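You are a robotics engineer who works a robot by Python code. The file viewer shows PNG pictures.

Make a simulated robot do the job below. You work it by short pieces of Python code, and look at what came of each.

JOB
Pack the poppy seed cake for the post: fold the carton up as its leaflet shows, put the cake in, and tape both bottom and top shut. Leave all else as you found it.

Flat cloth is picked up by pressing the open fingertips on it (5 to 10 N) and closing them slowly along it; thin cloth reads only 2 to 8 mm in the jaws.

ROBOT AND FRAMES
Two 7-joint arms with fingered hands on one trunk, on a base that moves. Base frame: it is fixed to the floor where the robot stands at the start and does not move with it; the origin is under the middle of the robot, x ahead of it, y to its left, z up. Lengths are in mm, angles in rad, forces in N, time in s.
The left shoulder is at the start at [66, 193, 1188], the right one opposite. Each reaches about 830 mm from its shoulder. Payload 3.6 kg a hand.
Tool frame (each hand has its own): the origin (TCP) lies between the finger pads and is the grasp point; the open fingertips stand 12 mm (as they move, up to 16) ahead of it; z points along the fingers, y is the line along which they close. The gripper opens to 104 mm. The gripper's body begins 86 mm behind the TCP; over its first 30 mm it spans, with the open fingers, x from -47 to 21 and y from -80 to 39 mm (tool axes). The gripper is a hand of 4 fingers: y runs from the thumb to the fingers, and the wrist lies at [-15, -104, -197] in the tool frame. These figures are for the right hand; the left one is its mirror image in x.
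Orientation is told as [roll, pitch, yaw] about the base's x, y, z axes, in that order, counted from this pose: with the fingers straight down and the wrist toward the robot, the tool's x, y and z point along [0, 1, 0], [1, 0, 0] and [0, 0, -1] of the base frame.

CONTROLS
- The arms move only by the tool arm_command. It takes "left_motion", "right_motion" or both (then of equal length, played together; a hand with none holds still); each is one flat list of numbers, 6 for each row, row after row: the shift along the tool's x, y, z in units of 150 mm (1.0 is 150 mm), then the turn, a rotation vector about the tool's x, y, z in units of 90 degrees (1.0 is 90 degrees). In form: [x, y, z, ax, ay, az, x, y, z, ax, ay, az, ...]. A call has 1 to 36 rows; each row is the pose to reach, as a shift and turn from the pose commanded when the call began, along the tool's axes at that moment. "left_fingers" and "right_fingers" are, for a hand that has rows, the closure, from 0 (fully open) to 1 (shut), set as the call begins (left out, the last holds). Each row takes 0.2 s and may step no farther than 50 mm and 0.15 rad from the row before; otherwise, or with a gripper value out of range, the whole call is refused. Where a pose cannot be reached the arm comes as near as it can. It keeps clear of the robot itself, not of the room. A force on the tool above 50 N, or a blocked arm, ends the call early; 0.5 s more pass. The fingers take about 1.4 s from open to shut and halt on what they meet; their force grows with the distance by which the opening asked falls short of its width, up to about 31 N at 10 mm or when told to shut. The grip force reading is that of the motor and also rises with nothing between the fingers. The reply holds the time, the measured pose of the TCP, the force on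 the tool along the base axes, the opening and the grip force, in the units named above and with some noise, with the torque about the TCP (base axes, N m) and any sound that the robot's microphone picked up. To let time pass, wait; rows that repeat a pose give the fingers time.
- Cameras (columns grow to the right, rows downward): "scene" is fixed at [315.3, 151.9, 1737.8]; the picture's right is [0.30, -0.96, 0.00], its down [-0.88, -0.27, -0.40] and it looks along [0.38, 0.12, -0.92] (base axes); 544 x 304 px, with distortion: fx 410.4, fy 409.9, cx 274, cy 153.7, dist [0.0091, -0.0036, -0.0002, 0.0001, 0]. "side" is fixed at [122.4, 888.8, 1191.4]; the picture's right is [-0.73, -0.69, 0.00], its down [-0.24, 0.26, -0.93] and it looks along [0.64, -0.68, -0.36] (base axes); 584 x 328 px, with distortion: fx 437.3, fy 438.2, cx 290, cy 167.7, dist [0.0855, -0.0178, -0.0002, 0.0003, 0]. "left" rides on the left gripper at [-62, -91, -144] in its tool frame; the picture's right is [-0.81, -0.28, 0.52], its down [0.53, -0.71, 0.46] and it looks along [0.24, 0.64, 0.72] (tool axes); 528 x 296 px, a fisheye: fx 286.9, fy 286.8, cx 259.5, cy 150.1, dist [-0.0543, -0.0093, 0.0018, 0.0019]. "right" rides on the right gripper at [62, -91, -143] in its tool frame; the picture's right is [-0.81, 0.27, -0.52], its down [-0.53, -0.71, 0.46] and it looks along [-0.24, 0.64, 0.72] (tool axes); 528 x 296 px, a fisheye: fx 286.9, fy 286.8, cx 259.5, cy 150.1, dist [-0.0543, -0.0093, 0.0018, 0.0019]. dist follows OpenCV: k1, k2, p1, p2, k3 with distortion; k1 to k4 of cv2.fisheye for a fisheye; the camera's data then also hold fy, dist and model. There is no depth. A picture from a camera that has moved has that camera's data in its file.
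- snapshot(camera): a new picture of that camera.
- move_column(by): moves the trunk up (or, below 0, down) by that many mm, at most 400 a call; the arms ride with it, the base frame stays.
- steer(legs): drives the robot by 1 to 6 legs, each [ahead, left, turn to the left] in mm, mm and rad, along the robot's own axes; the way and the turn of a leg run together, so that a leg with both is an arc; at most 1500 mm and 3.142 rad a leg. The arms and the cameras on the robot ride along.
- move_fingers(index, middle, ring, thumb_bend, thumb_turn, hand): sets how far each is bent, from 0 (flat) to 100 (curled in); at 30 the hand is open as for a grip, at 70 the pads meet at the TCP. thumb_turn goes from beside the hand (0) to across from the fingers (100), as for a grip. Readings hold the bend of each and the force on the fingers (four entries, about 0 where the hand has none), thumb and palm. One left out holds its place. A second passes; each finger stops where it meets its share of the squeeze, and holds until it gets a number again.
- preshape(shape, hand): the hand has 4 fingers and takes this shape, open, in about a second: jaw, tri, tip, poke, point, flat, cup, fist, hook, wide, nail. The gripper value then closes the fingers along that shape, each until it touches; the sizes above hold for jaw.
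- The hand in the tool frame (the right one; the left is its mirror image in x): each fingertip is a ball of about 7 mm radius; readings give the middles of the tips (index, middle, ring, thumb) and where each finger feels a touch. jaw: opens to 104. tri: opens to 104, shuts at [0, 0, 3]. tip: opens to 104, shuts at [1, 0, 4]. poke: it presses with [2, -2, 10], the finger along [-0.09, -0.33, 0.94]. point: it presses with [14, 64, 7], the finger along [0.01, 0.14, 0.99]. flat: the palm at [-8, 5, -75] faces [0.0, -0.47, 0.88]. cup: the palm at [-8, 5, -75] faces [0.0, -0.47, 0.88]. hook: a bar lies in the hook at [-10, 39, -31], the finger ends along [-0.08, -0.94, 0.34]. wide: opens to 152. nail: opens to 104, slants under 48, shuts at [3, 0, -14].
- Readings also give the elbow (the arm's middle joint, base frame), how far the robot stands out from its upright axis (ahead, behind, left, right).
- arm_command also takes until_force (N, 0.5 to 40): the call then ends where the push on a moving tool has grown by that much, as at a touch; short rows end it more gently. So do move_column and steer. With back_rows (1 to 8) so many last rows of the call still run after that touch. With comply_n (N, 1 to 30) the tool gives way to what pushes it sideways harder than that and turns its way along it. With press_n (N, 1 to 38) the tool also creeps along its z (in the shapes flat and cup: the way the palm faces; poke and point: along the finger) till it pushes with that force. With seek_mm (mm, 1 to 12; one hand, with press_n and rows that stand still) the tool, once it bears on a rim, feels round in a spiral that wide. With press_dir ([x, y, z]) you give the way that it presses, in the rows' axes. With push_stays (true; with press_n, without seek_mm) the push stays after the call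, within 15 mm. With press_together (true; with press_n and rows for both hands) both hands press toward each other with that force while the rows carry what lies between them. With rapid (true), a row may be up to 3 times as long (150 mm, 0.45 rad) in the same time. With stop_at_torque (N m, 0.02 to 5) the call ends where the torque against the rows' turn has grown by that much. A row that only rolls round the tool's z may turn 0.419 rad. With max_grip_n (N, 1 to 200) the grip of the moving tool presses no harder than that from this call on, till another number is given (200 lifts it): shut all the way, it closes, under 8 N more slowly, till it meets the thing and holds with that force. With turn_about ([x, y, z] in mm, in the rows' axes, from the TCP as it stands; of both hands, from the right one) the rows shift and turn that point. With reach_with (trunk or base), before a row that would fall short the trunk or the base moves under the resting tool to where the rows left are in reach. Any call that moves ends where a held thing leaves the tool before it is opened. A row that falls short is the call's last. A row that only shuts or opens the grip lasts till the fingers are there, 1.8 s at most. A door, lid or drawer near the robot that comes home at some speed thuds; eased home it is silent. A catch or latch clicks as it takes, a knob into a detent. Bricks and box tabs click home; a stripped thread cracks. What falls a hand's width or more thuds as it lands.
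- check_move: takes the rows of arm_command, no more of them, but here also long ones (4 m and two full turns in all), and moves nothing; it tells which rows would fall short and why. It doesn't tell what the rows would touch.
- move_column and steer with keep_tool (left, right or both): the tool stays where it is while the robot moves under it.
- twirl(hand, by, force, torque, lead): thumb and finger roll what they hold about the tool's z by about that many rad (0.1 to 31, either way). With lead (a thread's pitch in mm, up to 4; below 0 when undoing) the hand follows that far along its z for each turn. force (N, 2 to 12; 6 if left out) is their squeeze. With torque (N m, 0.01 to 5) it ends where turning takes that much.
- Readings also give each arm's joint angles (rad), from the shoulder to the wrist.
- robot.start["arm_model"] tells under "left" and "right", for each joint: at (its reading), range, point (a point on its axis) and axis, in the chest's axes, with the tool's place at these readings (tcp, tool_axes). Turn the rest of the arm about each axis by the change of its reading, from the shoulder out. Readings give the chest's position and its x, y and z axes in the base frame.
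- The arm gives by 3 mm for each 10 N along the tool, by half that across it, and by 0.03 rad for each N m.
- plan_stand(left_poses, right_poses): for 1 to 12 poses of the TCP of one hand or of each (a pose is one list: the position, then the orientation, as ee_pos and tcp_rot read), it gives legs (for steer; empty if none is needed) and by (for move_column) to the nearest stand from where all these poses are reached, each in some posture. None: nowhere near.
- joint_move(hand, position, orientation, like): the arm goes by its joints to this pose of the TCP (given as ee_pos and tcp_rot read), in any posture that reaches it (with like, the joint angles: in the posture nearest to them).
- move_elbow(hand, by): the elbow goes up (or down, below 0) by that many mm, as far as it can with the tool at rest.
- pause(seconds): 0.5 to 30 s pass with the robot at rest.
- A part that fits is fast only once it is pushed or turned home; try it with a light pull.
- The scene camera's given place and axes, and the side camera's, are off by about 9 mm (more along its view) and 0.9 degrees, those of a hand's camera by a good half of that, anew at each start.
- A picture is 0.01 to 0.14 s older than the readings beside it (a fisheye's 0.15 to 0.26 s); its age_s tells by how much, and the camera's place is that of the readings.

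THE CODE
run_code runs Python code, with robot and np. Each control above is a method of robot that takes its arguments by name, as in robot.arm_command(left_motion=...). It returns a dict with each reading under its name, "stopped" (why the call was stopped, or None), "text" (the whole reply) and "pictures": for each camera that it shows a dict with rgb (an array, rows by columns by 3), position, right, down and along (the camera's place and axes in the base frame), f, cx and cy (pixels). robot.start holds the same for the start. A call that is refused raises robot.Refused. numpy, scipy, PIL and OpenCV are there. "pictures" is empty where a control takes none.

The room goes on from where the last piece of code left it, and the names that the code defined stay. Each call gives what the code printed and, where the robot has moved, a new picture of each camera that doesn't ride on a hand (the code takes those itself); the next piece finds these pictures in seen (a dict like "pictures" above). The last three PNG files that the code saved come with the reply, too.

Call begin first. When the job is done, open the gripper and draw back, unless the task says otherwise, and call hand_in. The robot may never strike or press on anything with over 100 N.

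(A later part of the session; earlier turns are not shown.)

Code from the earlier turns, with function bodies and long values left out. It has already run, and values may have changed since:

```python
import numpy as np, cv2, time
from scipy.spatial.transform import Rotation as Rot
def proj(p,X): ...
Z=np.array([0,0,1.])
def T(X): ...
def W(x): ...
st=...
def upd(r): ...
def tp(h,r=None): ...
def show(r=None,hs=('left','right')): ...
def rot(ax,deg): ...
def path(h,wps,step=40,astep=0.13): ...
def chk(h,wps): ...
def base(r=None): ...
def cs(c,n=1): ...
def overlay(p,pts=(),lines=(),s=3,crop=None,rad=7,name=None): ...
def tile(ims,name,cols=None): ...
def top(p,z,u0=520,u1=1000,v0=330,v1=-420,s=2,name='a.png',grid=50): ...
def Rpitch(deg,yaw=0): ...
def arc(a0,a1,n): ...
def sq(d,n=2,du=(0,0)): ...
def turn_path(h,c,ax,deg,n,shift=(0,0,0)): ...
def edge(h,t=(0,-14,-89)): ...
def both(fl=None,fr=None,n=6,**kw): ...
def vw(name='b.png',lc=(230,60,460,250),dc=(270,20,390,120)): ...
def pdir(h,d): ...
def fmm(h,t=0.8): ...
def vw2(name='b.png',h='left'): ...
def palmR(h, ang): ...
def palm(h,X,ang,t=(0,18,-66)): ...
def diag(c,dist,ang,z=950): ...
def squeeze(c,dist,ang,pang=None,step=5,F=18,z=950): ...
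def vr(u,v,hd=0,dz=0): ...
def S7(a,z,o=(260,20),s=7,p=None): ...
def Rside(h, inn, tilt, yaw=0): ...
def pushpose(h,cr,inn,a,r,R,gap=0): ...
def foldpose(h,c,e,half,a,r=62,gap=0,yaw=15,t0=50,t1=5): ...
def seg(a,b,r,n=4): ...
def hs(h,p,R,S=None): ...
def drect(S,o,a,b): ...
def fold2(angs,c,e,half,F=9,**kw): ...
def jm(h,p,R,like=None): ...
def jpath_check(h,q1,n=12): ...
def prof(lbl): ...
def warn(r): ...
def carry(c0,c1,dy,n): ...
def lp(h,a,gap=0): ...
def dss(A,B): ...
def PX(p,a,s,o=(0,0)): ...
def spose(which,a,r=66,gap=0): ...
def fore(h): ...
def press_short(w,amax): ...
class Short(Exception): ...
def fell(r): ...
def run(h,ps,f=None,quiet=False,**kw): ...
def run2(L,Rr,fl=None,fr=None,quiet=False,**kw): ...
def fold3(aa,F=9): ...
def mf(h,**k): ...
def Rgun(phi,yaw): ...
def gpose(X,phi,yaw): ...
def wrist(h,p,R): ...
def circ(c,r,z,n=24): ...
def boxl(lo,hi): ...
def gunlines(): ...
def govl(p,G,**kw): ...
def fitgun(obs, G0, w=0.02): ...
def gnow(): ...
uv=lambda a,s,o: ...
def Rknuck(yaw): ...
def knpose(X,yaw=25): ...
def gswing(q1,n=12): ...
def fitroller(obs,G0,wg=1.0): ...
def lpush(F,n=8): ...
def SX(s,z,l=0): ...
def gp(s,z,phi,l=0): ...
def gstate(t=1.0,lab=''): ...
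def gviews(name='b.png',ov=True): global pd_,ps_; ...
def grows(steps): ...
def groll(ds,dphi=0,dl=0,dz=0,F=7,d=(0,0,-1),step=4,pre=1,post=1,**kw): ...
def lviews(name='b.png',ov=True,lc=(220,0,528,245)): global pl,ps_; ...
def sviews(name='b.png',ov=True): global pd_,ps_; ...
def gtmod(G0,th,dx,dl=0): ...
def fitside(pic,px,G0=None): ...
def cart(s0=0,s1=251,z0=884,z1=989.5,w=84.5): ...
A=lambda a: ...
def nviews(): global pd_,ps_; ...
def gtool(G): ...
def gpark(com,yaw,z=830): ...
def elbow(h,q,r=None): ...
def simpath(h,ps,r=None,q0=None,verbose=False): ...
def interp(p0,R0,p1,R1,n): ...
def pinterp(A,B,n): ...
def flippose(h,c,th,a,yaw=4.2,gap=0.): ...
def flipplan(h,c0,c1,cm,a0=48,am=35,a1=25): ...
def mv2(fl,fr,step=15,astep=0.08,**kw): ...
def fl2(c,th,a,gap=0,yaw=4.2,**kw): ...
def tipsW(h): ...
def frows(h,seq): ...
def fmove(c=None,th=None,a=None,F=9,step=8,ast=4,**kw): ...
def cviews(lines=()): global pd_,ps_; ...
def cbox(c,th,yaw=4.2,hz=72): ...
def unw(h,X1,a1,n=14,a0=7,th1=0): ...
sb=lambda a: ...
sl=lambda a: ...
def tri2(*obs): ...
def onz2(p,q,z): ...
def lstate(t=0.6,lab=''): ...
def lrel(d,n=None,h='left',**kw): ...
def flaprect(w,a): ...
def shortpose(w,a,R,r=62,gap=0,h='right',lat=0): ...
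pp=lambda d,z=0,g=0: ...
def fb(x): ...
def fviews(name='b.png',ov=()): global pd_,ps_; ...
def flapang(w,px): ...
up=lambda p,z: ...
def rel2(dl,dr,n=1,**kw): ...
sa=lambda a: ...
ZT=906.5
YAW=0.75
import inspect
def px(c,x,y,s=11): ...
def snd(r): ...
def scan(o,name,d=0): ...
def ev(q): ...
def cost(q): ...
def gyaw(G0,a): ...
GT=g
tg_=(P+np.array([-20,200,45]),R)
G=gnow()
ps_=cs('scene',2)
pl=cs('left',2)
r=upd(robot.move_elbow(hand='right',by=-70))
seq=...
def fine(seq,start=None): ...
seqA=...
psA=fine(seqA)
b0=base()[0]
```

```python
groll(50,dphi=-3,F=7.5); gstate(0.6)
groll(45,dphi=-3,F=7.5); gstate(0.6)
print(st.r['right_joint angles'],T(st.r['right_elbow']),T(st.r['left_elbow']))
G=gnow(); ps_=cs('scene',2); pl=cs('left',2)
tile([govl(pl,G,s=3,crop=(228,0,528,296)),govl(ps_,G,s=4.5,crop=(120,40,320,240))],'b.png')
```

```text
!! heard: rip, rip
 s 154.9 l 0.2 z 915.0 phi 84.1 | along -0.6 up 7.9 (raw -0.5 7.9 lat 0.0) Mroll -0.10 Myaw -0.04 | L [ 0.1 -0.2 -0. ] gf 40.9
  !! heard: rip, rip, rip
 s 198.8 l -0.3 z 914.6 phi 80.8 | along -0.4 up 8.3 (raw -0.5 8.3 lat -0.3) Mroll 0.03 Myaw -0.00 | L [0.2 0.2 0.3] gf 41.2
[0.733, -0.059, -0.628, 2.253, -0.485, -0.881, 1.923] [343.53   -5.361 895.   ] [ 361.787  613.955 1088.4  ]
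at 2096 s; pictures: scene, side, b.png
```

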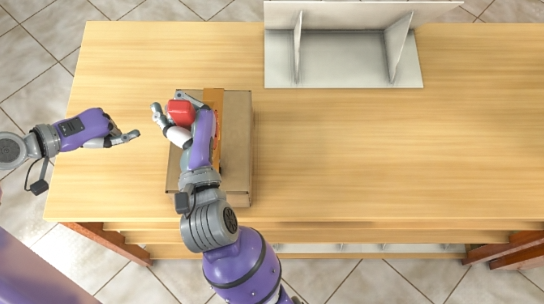

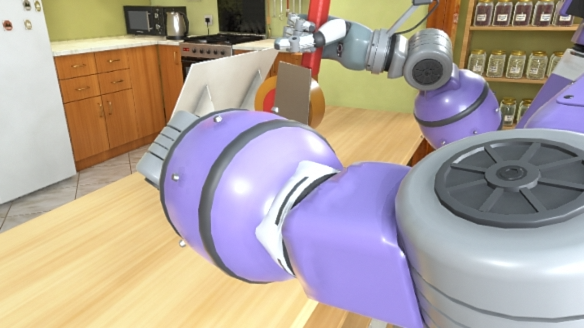

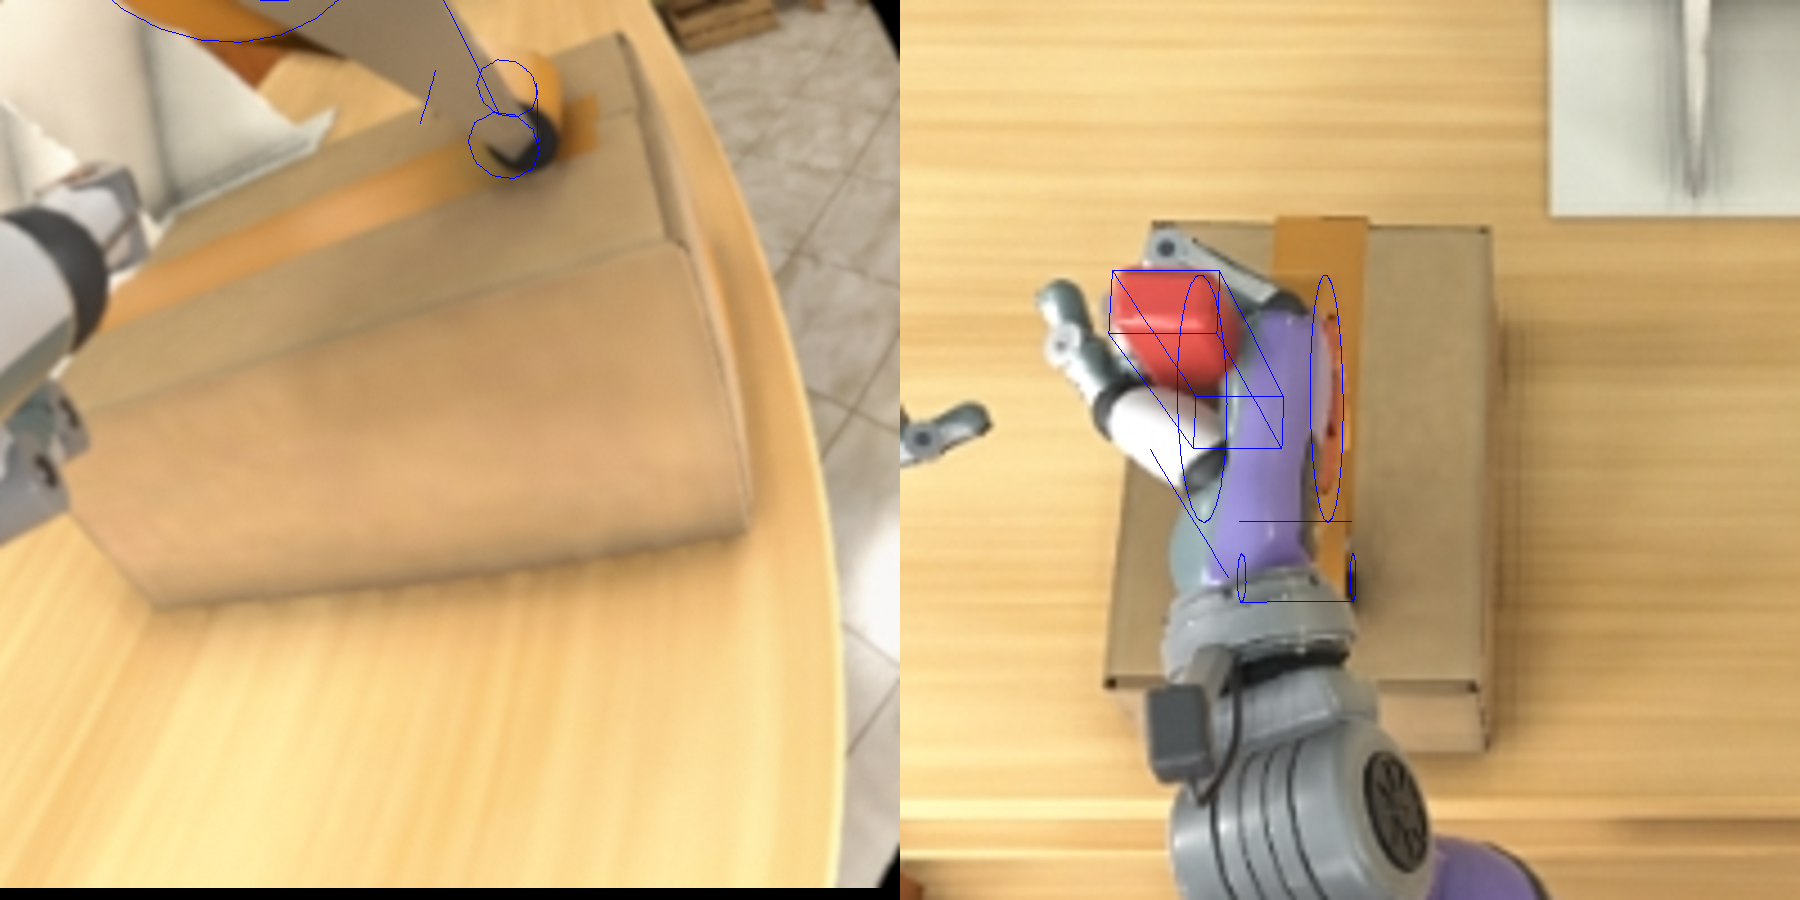

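```python
L1=knpose(SX(55,ZT+45,110),35); print(chk('left',[L1])); run('left',path('left',[L1],step=20),quiet=True)
r=upd(robot.steer(legs=[[-60,50,0]],keep_tool='both')); warn(r); print(base()); gstate(0.8)
show(); print(T(st.r['right_elbow']),T(st.r['left_elbow']))
seqB=[gp(215,915,80),gp(245,915,78),gp(264,905,70)]+[gp(264,900,f_) for f_ in (60,50,40,30,20)]+[gp(263,897,7),gp(263,851,7)]+[gp(262,853,f_) for f_ in (20,30,40,50,58)]
print(chk('right',seqB)); o=simpath('right',fine(seqB)); Q=np.array([x[1] for x in o]); print(Q.min(0).round(2),Q.max(0).round(2),max(x[0] for x in o)); print(np.array([x[2] for x in o])[::6].round())
```

```text
['every row is in reach']
(array([108.93 , 202.465]), 0.0042999999999999705)
 s 198.9 l -1.9 z 915.4 phi 80.9 | along -0.3 up 5.6 (raw -0.2 5.6 lat 0.4) Mroll -0.12 Myaw -0.01 | L [-0.1  0.2 -0.2] gf 40.5
left T [793.8 269.1 923.8] x [ 0.82  0.57 -0.  ] y [ 0.52 -0.75  0.41] z [ 0.23 -0.33 -0.91] F [-0.1 -0.2 -0.5] M [0.03 0.01 0.02] gap 0.0 gf 30.5 ff [0.0, 0.0, 0.1, 0.0, 0.0, 0.0] q [ 1.57  0.51 -1.1   1.07  1.83 -0.7  -0.85]
right T [ 684.9  221.3 1156.3] x [-0.15  0.    0.99] y [ 0.78 -0.61  0.12] z [0.6  0.79 0.09] F [ 0.3 -0.2 -0.2] M [0.02 0.13 0.01] gap 38.5 gf 40.5 ff [12.6, 18.0, 13.9, 0.0, 0.0, 36.4] q [ 0.86  0.08 -0.48  2.14 -0.26 -0.8   1.94]
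  > right_touch: [[4.9, -10.0, -51.1], [-10.3, -13.1, -51.0], [-24.3, -16.5, -55.0], -]
[318.118  -1.904 913.5  ] [ 436.096  523.17  1073.4  ]
['right hand would fall short: row 5, 6, 7, 8, 9, 10, 11, 12, 13, 14, 15 (row 5: joint 7 at its end (1 is at the shoulder); short by 11.0 mm and 0.07 rad; another posture of the arm reaches the last pose; with reach_with the robot looks for a place from which the rows are in reach)']
[-0.07 -0.23 -0.54  1.4  -0.75 -0.8   1.32] [ 0.83  0.09 -0.16  2.4  -0.28  1.82  1.99] 0.0
[[313.  -2. 908.]
 [263.  -3. 889.]
 [169.   8. 877.]
 [ 73.  68. 900.]
 [ 47.  86. 915.]
 [ 59.  80. 908.]
 [ 99.  70. 892.]
 [ 89.  72. 895.]
 [ 56.  82. 909.]
 [ 55.  82. 910.]]
at 2101 s; pictures: scene, side
```

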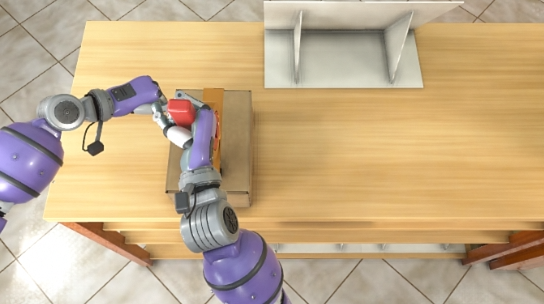

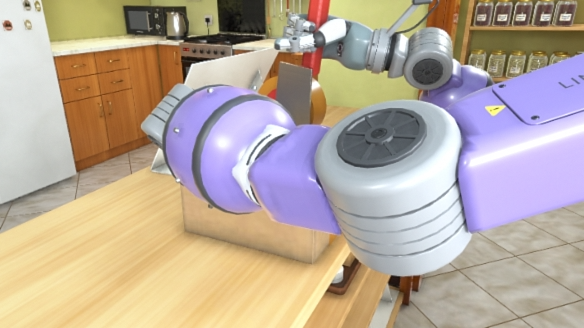

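```python
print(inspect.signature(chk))
seqC=[gp(215,915,80),gp(245,915,78),gp(264,905,70)]+[gp(264,900,f_) for f_ in (60,50,40,30,20)]+[gp(263,897,7),gp(263,851,7)]+[gp(262,853,f_) for f_ in (20,35,48,60)]
def offs(seq,du,dv,dz,hd=0):
    b=np.r_[base()[0],0]; Q=rot(Z,-hd)
    return [(b+Q@(p-np.array([du,dv,dz])-b),Q@R) for p,R in seq]
cur=tp('right')
for du,dv,dz in [(0,0,0),(57,-53,0),(0,50,0),(0,90,0),(-40,0,0),(-40,50,0),(-40,90,0),(0,0,40),(0,50,40),(0,0,-60),(0,50,-60),(0,-50,0),(0,-50,40),(0,-50,-60),(40,50,0),(40,90,0),(-40,-50,0)]:
    s_=chk('right',offs([cur]+seqC,du,dv,dz))
    print((du,dv,dz),s_[0][:150])
```

```text
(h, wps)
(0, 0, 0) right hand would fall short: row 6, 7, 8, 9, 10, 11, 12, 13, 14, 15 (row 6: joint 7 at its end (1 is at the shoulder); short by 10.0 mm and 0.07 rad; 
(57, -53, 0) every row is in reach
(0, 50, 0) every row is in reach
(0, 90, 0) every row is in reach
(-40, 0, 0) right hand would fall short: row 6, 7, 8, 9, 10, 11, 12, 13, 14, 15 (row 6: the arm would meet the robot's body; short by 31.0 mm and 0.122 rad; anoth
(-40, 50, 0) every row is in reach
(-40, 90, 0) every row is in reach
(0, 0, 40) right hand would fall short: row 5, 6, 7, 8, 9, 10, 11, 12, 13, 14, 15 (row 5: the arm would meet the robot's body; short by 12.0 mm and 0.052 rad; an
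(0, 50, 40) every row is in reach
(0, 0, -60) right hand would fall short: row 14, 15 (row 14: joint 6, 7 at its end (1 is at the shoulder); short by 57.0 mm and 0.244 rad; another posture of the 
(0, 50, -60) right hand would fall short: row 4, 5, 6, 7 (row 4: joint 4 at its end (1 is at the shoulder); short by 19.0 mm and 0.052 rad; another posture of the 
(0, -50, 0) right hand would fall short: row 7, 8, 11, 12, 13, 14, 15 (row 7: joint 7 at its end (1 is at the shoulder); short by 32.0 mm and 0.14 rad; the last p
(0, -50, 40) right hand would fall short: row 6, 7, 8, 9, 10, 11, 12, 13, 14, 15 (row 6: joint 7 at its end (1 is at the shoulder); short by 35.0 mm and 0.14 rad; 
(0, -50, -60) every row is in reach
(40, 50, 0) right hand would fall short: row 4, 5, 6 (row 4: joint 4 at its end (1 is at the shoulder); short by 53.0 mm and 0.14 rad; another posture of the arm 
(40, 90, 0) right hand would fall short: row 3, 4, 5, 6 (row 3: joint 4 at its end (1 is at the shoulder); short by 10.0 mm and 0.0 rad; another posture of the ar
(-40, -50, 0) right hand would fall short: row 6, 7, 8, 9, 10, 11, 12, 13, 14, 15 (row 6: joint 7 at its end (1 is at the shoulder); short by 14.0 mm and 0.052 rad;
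at 2101 s; pictures: scene, side
```

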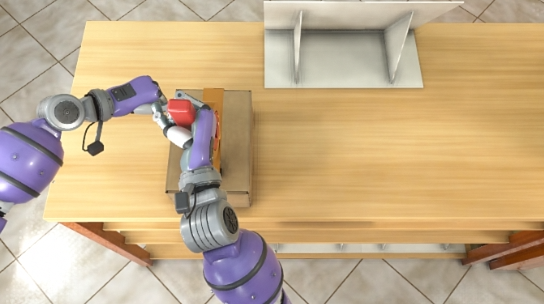

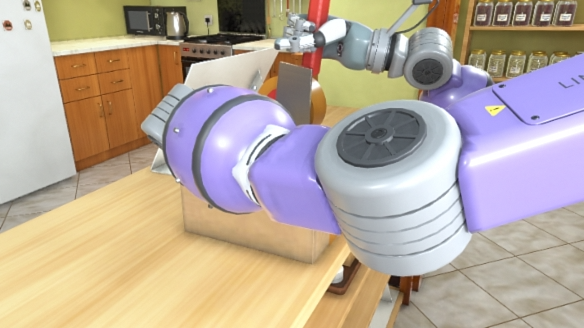

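```python
groll(0,F=7,pre=2,post=1)
r=upd(robot.steer(legs=[[-5,75,0]],keep_tool='both')); warn(r); print(base()); gstate(0.8)
print(st.r['right_joint angles'],T(st.r['right_elbow']),T(st.r['left_elbow']),st.r['stands out'])
print(chk('right',seqC)); o=simpath('right',fine(seqC)); Q=np.array([x[1] for x in o]); print(Q.min(0).round(2),Q.max(0).round(2),max(x[0] for x in o)); print(np.array([x[2] for x in o])[::6].round())
print(chk('left',[knpose(SX(55,ZT+35,0),35),knpose(SX(55,ZT,0),35)]))
```

```text
(array([104.807, 277.528]), 0.0032999999999999696)
 s 201.5 l -5.0 z 915.7 phi 81.3 | along -0.5 up 4.2 (raw -0.1 4.2 lat -0.2) Mroll -0.15 Myaw -0.02 | L [0.1 0.1 0.3] gf 41.0
[0.841, 0.297, -0.349, 2.19, -0.033, -0.763, 1.941] [310.384   4.568 920.3  ] [ 449.575  555.952 1078.4  ] [724.0, 260.0, 352.0, 340.0]
['every row is in reach']
[-0.04 -0.03 -0.34  1.45 -0.41 -0.75  1.42] [ 0.81  0.3  -0.1   2.47 -0.05  1.82  1.95] 0.0
[[300.   4. 916.]
 [248.   4. 897.]
 [156.  24. 883.]
 [ 75.  69. 892.]
 [ 46.  93. 902.]
 [ 55.  97. 899.]
 [ 92.  96. 887.]
 [ 83.  97. 889.]
 [ 54.  97. 899.]
 [ 56.  87. 898.]
 [ 98.  56. 886.]]
['every row is in reach']
at 2105 s; pictures: scene, side
```

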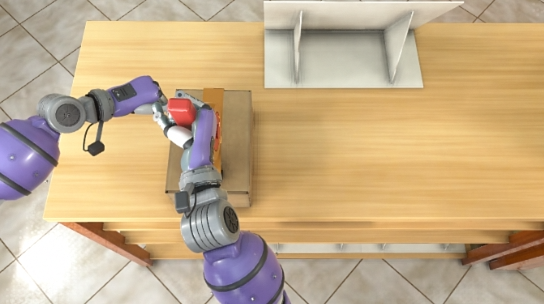

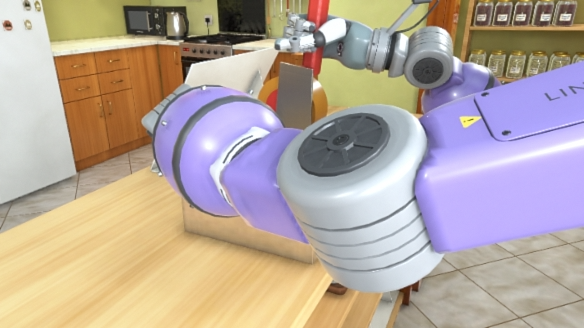

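```python
run('left',path('left',[knpose(SX(55,ZT+35,0),35),knpose(SX(55,ZT+8,0),35)],step=15),quiet=True)
r=upd(robot.move_elbow(hand='left',by=120)); print(T(r['left_elbow']),r['left_joint angles'],r['stopped'])
lpush(12); gstate(0.6)
G=gnow(); ps_=cs('scene',3); pl=cs('left',2); pd_=cs('side',3)
tile([govl(pl,G,s=3,crop=(228,0,528,296)),overlay(ps_,lines=cart(0,250,800,ZT,86)+[(SX(0,ZT),SX(250,ZT))],s=6,crop=(140,75,290,225))],'b.png')
govl(pd_,G,s=5,crop=(200,90,400,270),name='a.png');None
```

```text
[ 472.199  452.355 1117.6  ] [1.82, 0.033, -1.845, 0.675, 2.628, -0.325, -1.096] None
left (array([-1.9, -1.1, 12.3]), array([ 0.14, -0.15,  0.04]), [0.0, 12.5, 0.0, 0.0, 0.1, 0.0])
 s 201.3 l -3.8 z 914.8 phi 81.3 | along -0.2 up 1.8 (raw 0.1 1.9 lat -0.1) Mroll -0.04 Myaw -0.01 | L [-2.4 -0.8 12.4] gf 41.0
at 2112 s; pictures: scene, side, b.png, a.png
```

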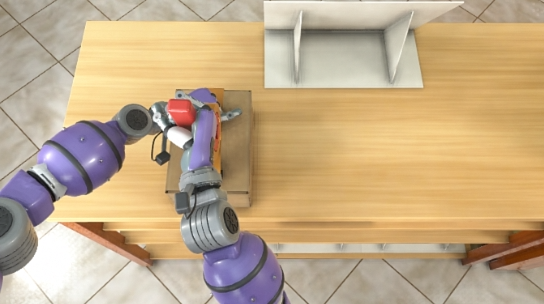

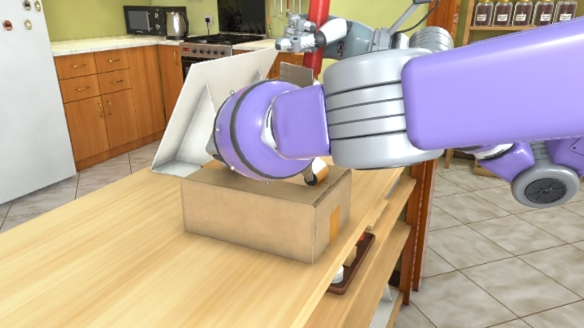

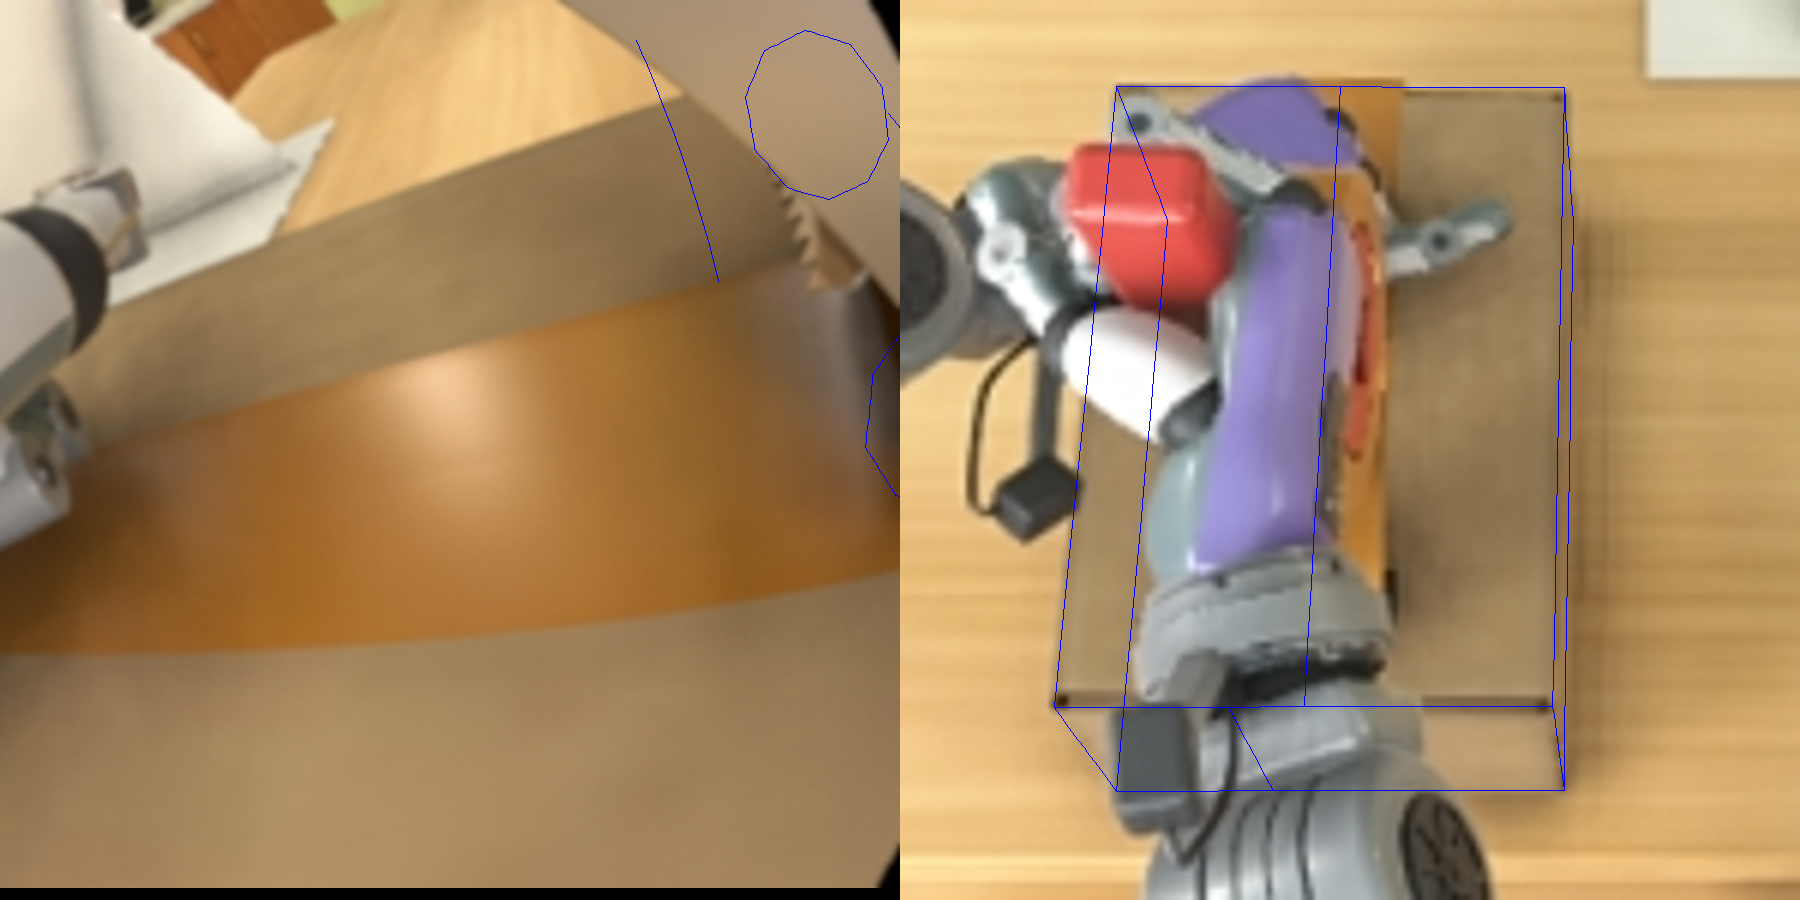

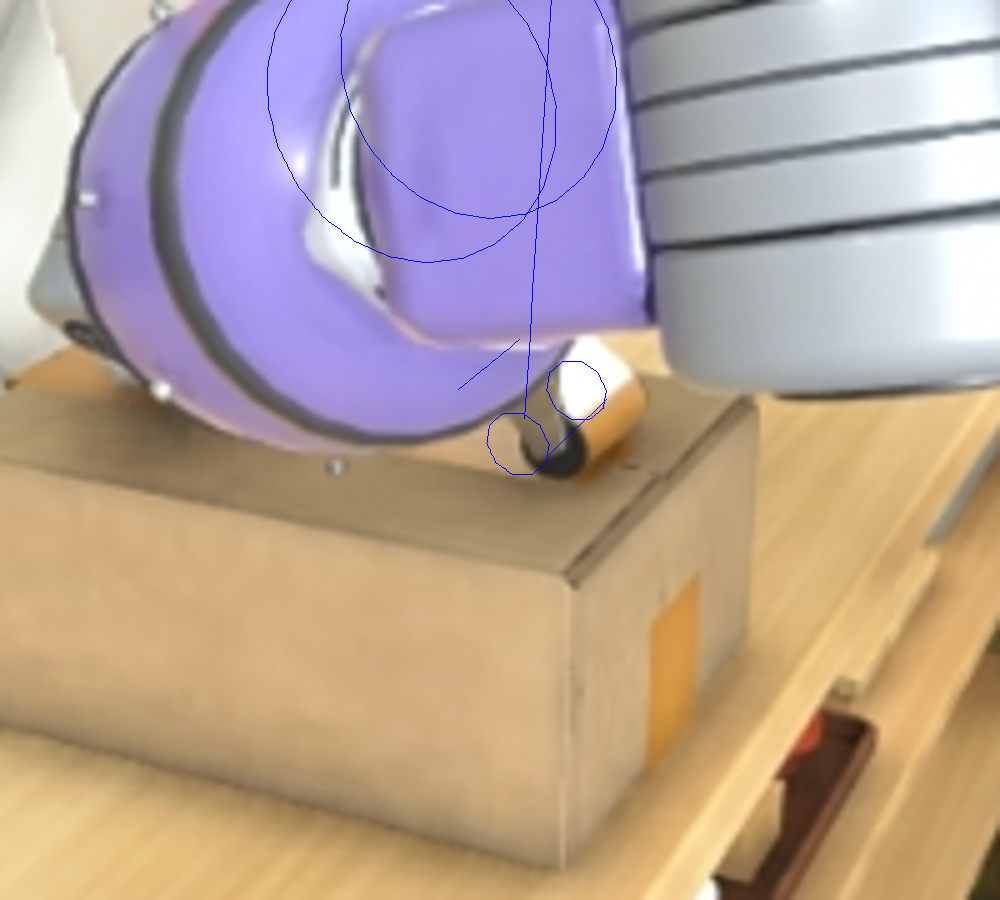

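```python
G=gnow()
tile([govl(ps_,G,s=16,crop=(200,150,250,200)),govl(pd_,G,s=16,crop=(290,155,340,205))],'b.png')
tile([overlay(ps_,s=16,crop=(200,150,250,200)),overlay(pd_,s=16,crop=(290,155,340,205),lines=cart(0,250,800,ZT,86))],'a.png')
for g in ([0,0,26],[0,0,-26]): print(proj(ps_,W(G[0]+G[1]@g)),proj(pd_,W(G[0]+G[1]@g)))
```

```text
[[197.154 169.159]] [[303.135 178.429]]
[[221.886 169.012]] [[314.87  167.654]]
at 2112 s; pictures: b.png, a.png
```

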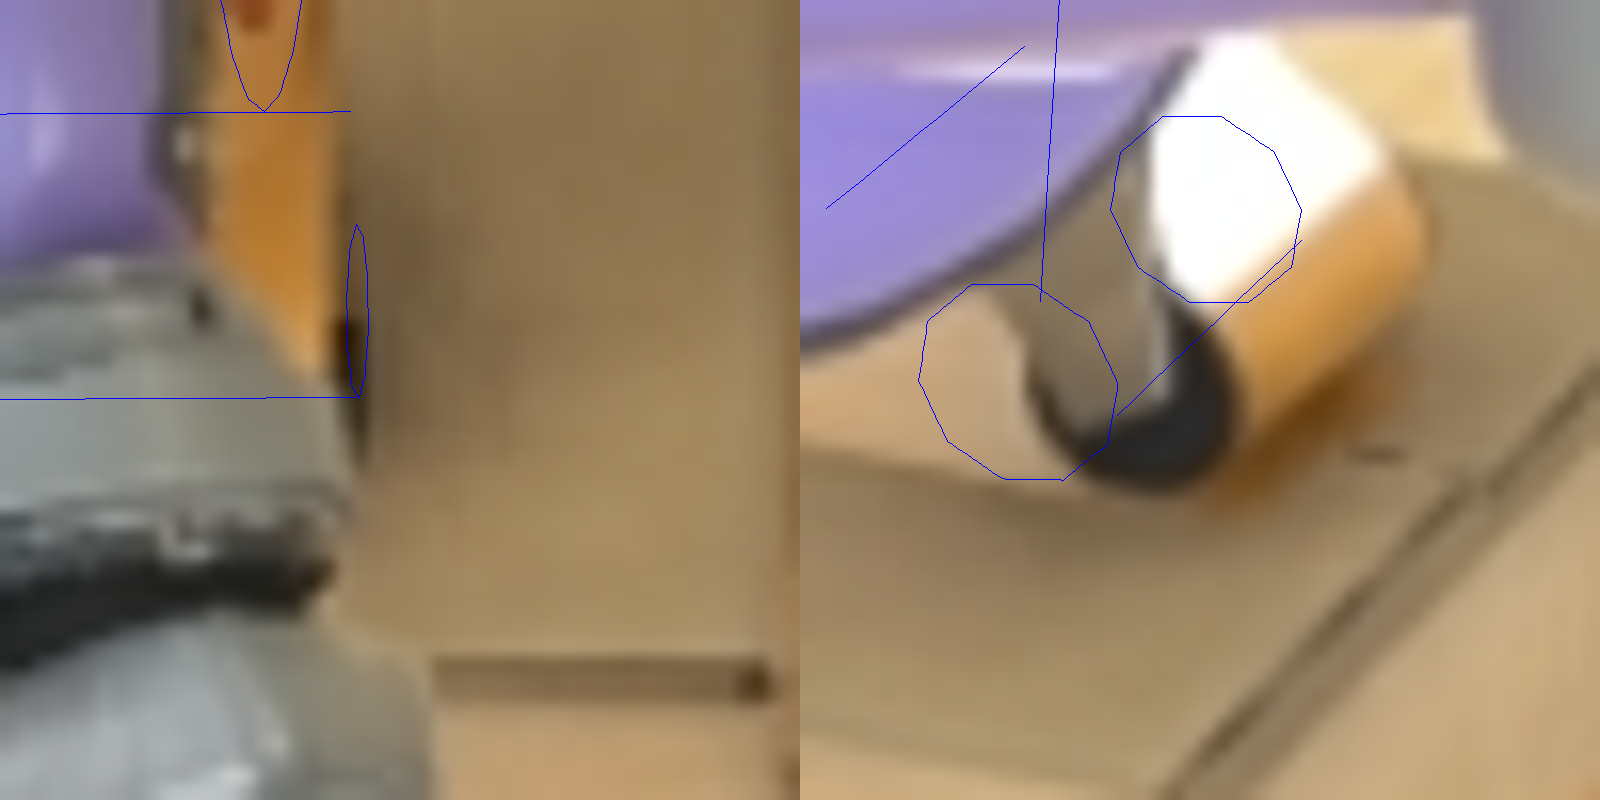

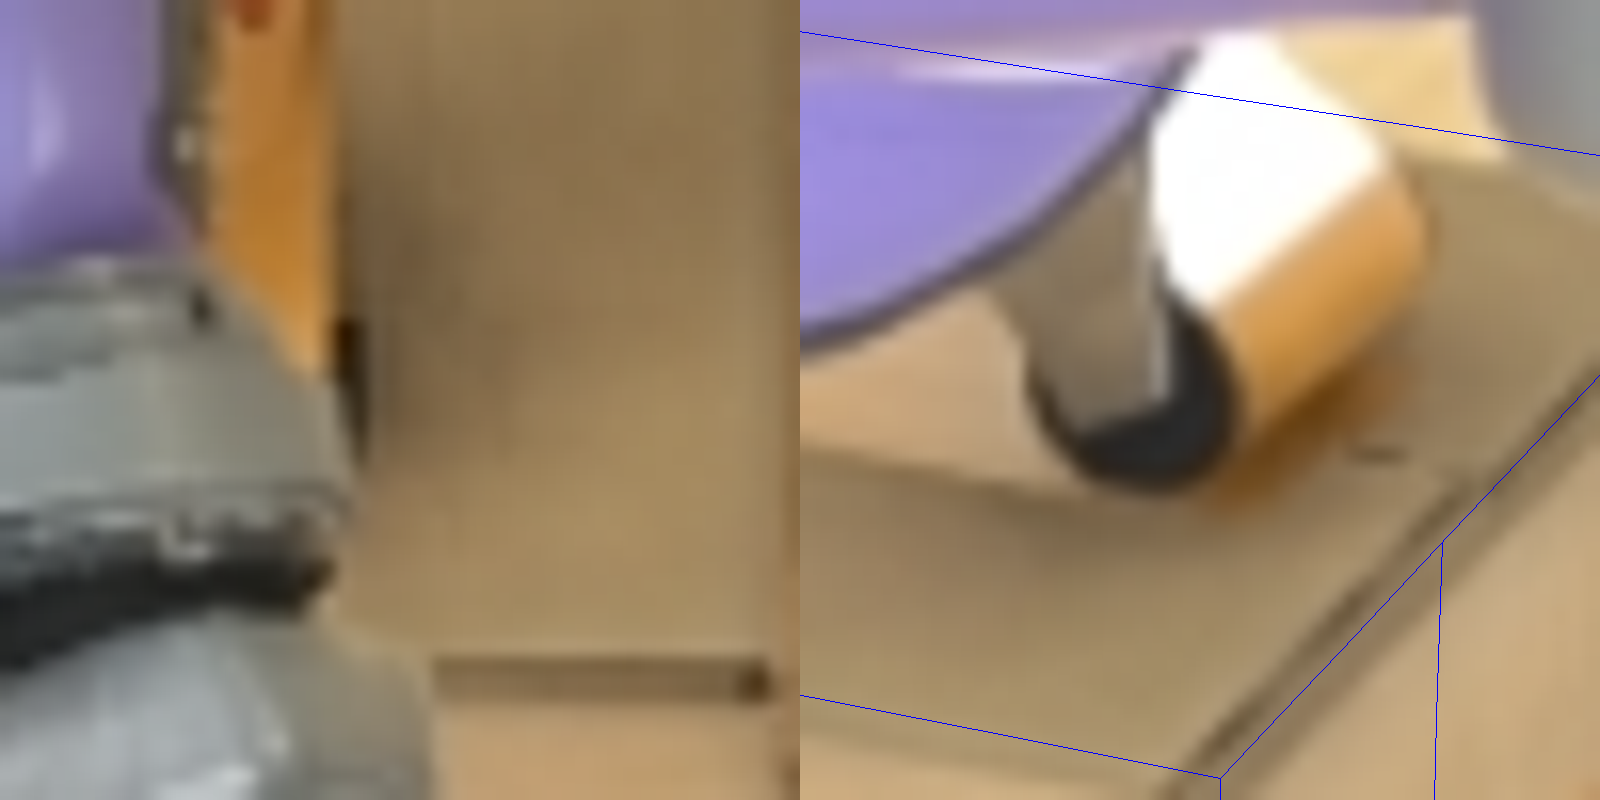

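```python
P=tp('right'); G=gnow()
obs=[(ps_,P,(0,0,-26),proj(ps_,W(G[0]+G[1]@[0,0,-26]))[0]+np.array([-5,91])/16),
     (pd_,P,(0,0,26),proj(pd_,W(G[0]+G[1]@[0,0,26]))[0]+np.array([120,6])/16),
     (pd_,P,(0,0,-26),proj(pd_,W(G[0]+G[1]@[0,0,-26]))[0]+np.array([130,12])/16)]
GT=fitroller(obs,GT,1.0); gstate(0.5); print((Rgun(84,YAW).T@gnow()[1]).round(3))
groll(0,F=7,pre=3,post=2); gstate(0.5)
groll(24,dl=2,dphi=-3,F=7,step=3,post=2); gstate(0.5)
G=gnow(); pd_=cs('side',3)
tile([govl(pd_,G,s=11,crop=(290,150,370,230)),overlay(pd_,s=11,crop=(290,150,370,230))],'b.png')
```

```text
res [ 0.5  1.  -0.1  0.6 -1.  -0.2] change [0.8 0.1 0. ] [-0.9 -0.3  3.6] [-230.9  -28.3  -91.9]
 s 215.0 l -4.3 z 915.6 phi 84.9 | along -0.3 up 1.7 (raw 0.1 1.7 lat -0.0) Mroll -0.01 Myaw -0.02 | L [-2.5 -0.3 12.3] gf 41.0
[[ 1.    -0.015 -0.023]
 [ 0.015  1.     0.015]
 [ 0.023 -0.016  1.   ]]
 s 216.2 l -5.4 z 915.9 phi 85.0 | along -0.6 up 6.8 (raw -0.8 6.7 lat -0.3) Mroll -0.10 Myaw -0.04 | L [-1.9 -1.  11.8] gf 40.9
  !! heard: rip
 s 239.9 l -3.7 z 915.3 phi 81.8 | along -0.8 up 7.5 (raw -0.2 7.6 lat -0.3) Mroll -0.19 Myaw -0.05 | L [-1.8 -0.7 11.7] gf 41.4
at 2118 s; pictures: scene, side, b.png
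```

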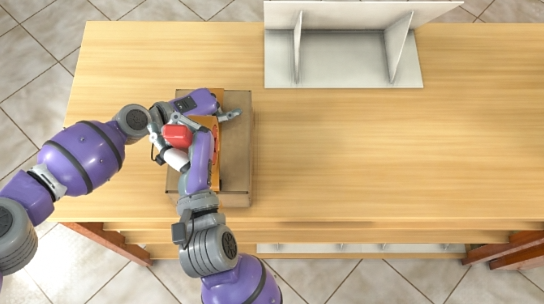

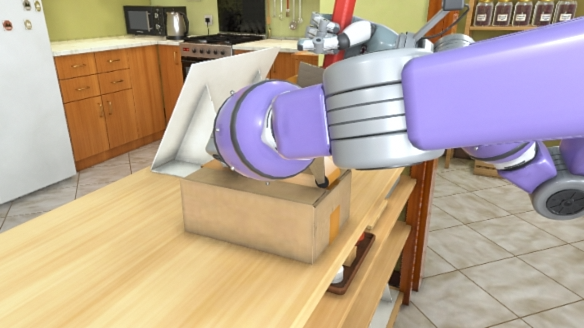

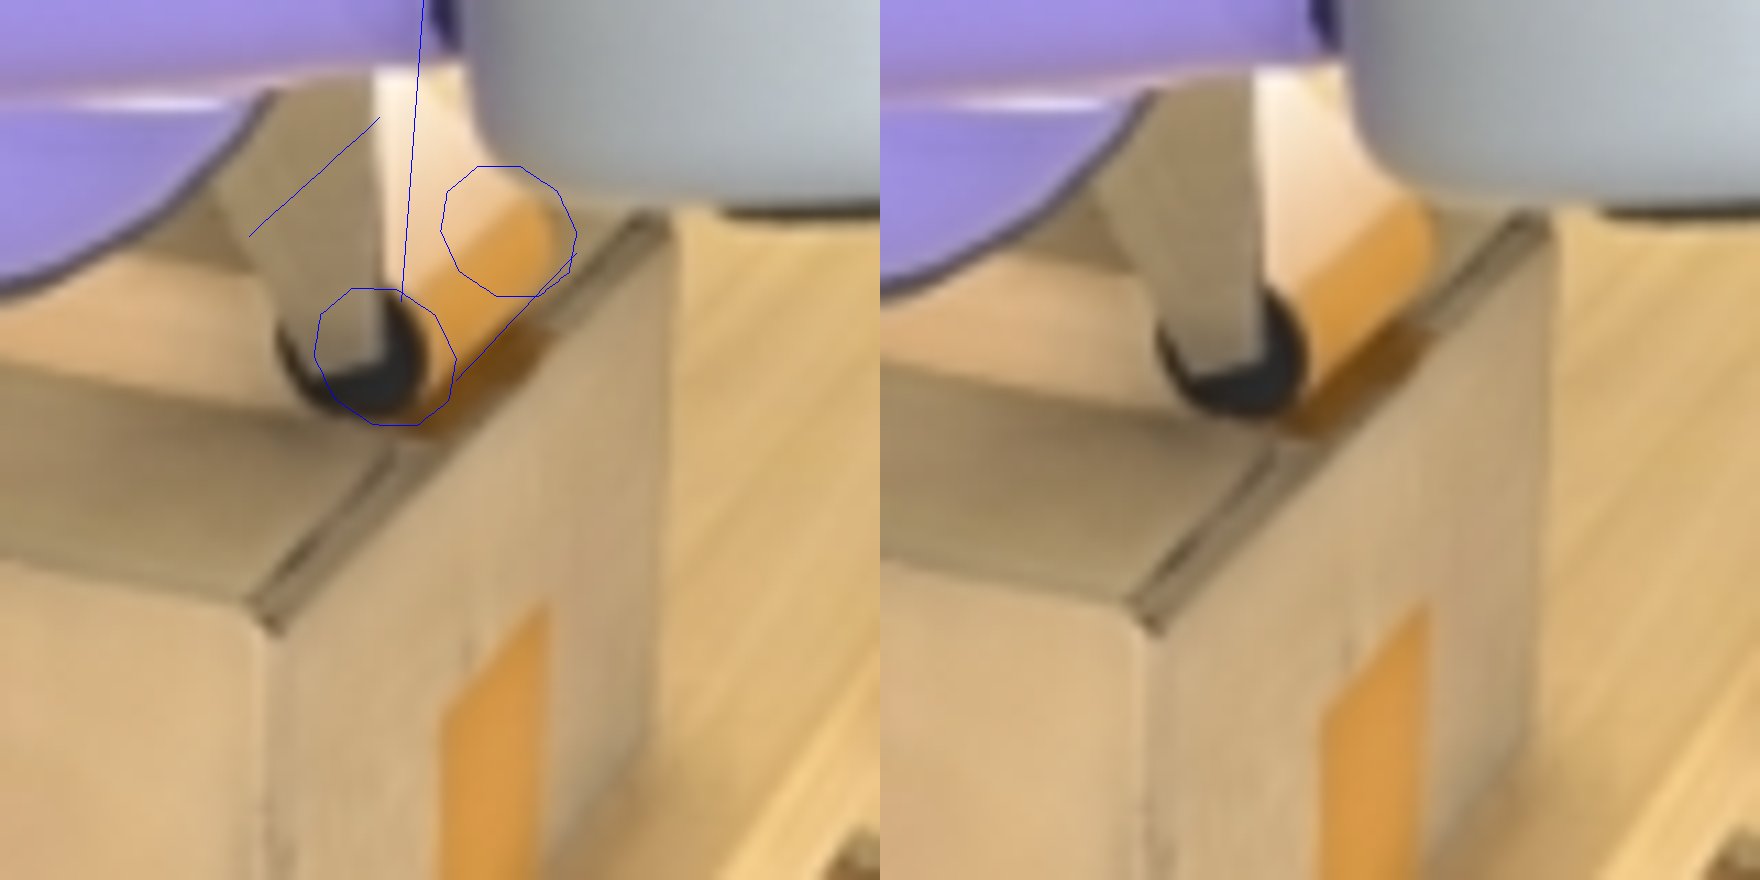

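```python
groll(6,F=6,step=2,post=2); gstate(0.5)
groll(1,dz=4,F=0,step=2,pre=0); gstate(0.5)
G=gnow(); pd_=cs('side',3); tile([govl(pd_,G,s=11,crop=(290,150,370,230))],'a.png')
groll(12,dl=2,dphi=-4,F=0,step=2,pre=0); gstate(0.5)
G=gnow(); pd_=cs('side',3)
tile([govl(pd_,G,s=11,crop=(290,150,370,230)),overlay(pd_,s=11,crop=(290,150,370,230))],'b.png')
print(st.r['right_joint angles'])
```

```text
s 246.7 l -3.6 z 916.4 phi 81.9 | along -0.7 up 6.8 (raw -0.2 6.8 lat 0.1) Mroll -0.12 Myaw -0.00 | L [-1.8 -0.7 11.5] gf 41.7
 s 246.2 l -1.6 z 919.0 phi 81.9 | along -0.2 up 0.1 (raw -0.2 0.1 lat 0.2) Mroll -0.04 Myaw -0.01 | L [-2.8 -0.9 11.9] gf 41.3
 s 258.7 l 0.3 z 917.5 phi 77.9 | along -0.1 up 0.5 (raw 0.1 0.5 lat -0.3) Mroll -0.06 Myaw -0.02 | L [ 0.1 -0.5 12.5] gf 40.6
[0.618, 0.262, -0.332, 2.403, -0.162, -0.668, 1.908]
at 2123 s; pictures: scene, side, a.png, b.png
```

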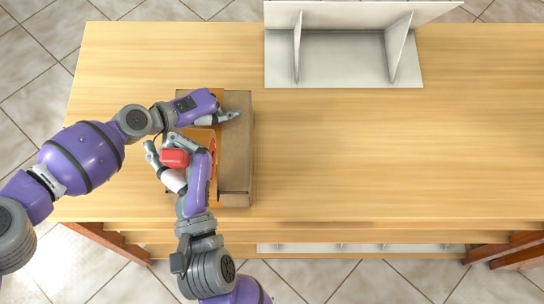

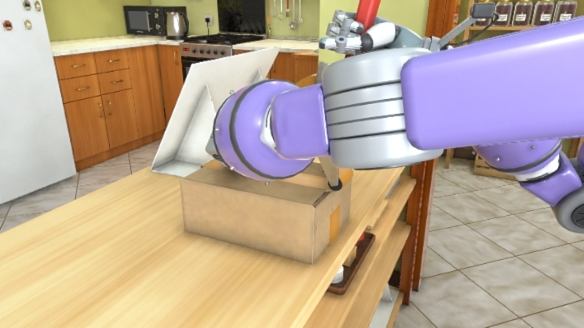

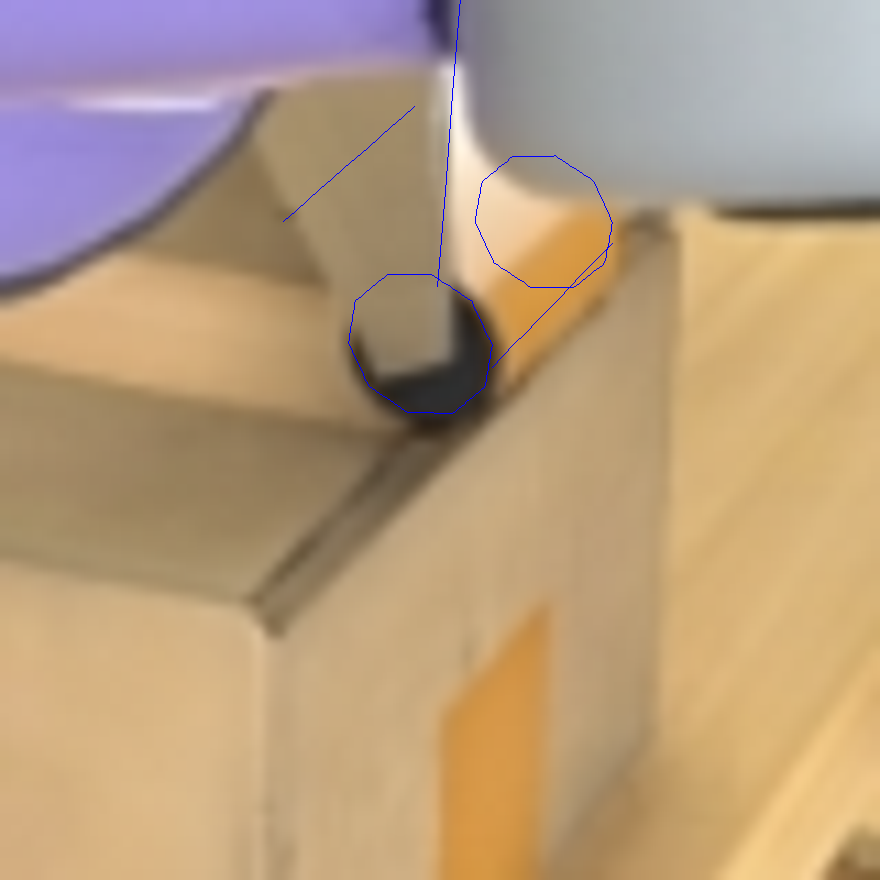

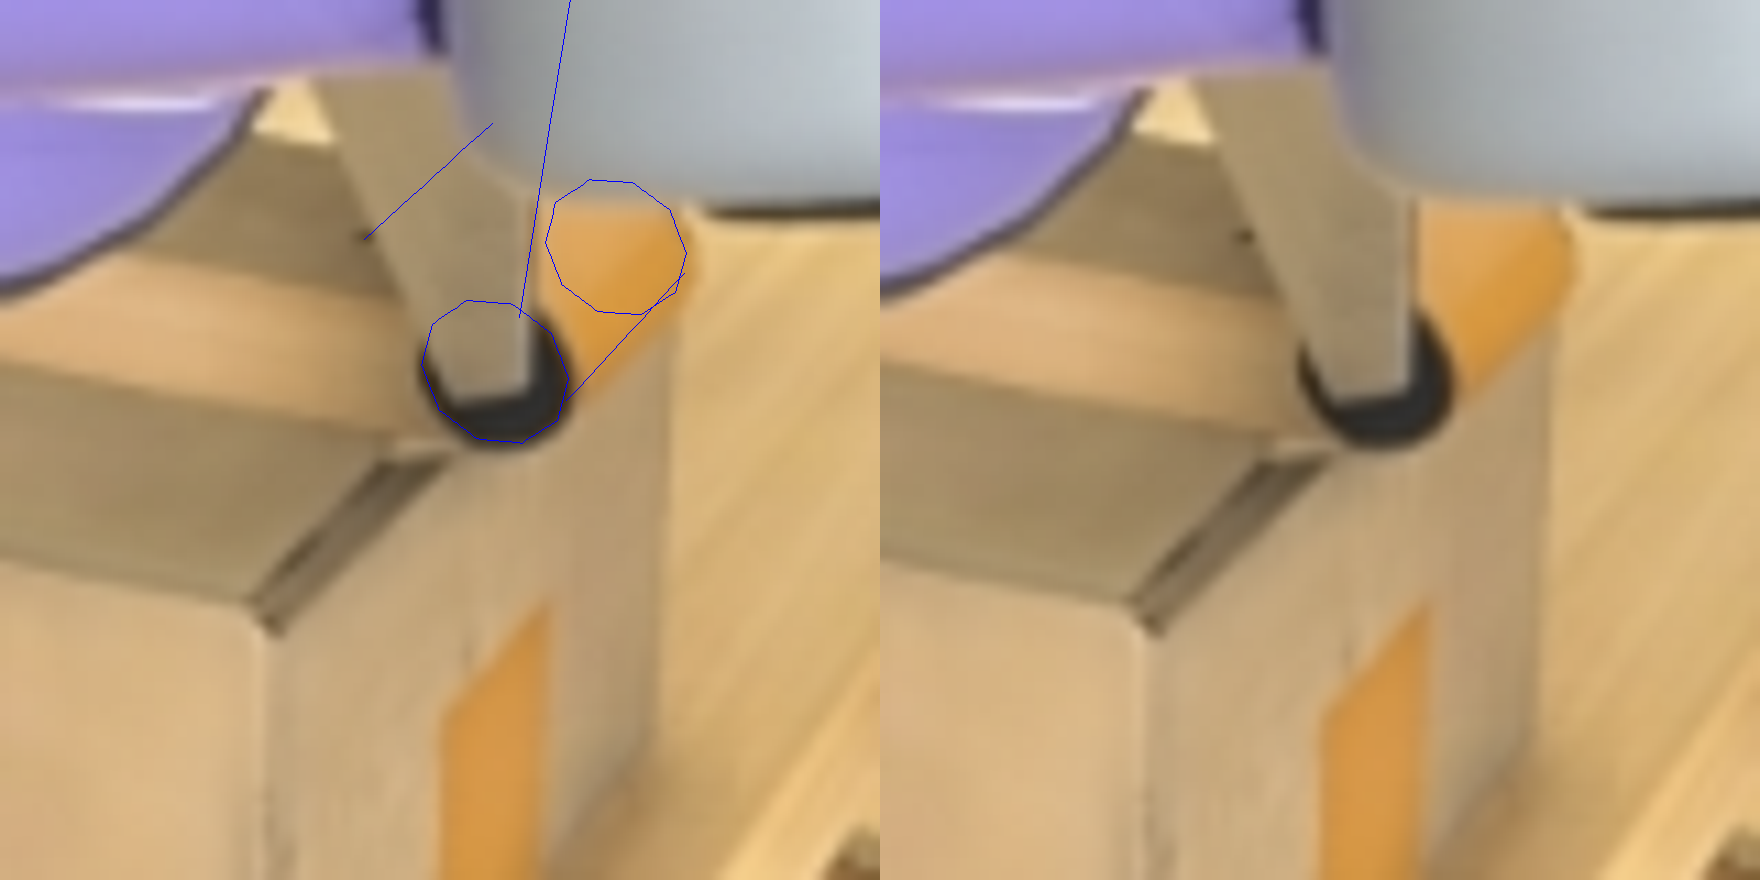

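```python
seqD=[gp(264,913,70),gp(266,909,60)]+[gp(266,907,f_) for f_ in (50,40,30,20)]+[gp(266,905,7),gp(263,851,7)]+[gp(262,853,f_) for f_ in (20,35,48,60)]
print(chk('right',seqD))
groll(6,dz=-5,dphi=-10,F=0,step=2,pre=0); gstate(0.5); print(st.r['right_joint angles'],T(st.r['right_elbow']))
groll(1.5,dz=-3,dphi=-14,F=0,step=2,pre=0); gstate(0.5); print(st.r['right_joint angles'],T(st.r['right_elbow']))
print(chk('right',seqD[2:]))
G=gnow(); pd_=cs('side',3)
tile([govl(pd_,G,s=11,crop=(290,150,370,230)),overlay(pd_,s=11,crop=(290,150,370,230))],'b.png')
```

```text
['every row is in reach']
 s 264.2 l 1.3 z 913.2 phi 67.7 | along -0.2 up 0.2 (raw 0.1 0.2 lat 0.0) Mroll -0.05 Myaw -0.01 | L [-0.4 -0.4 12.4] gf 41.3
[0.391, 0.209, -0.3, 2.449, -0.297, -0.344, 1.883] [176.879  31.483 883.7  ]
 s 266.5 l 1.5 z 908.7 phi 53.8 | along 0.1 up 0.7 (raw 0.1 0.6 lat -0.0) Mroll -0.07 Myaw 0.00 | L [-0.4 -0.3 12.2] gf 41.6
[0.133, 0.087, -0.23, 2.402, -0.384, 0.182, 1.799] [ 95.742  63.253 885.4  ]
['every row is in reach']
at 2128 s; pictures: scene, side, b.png
```

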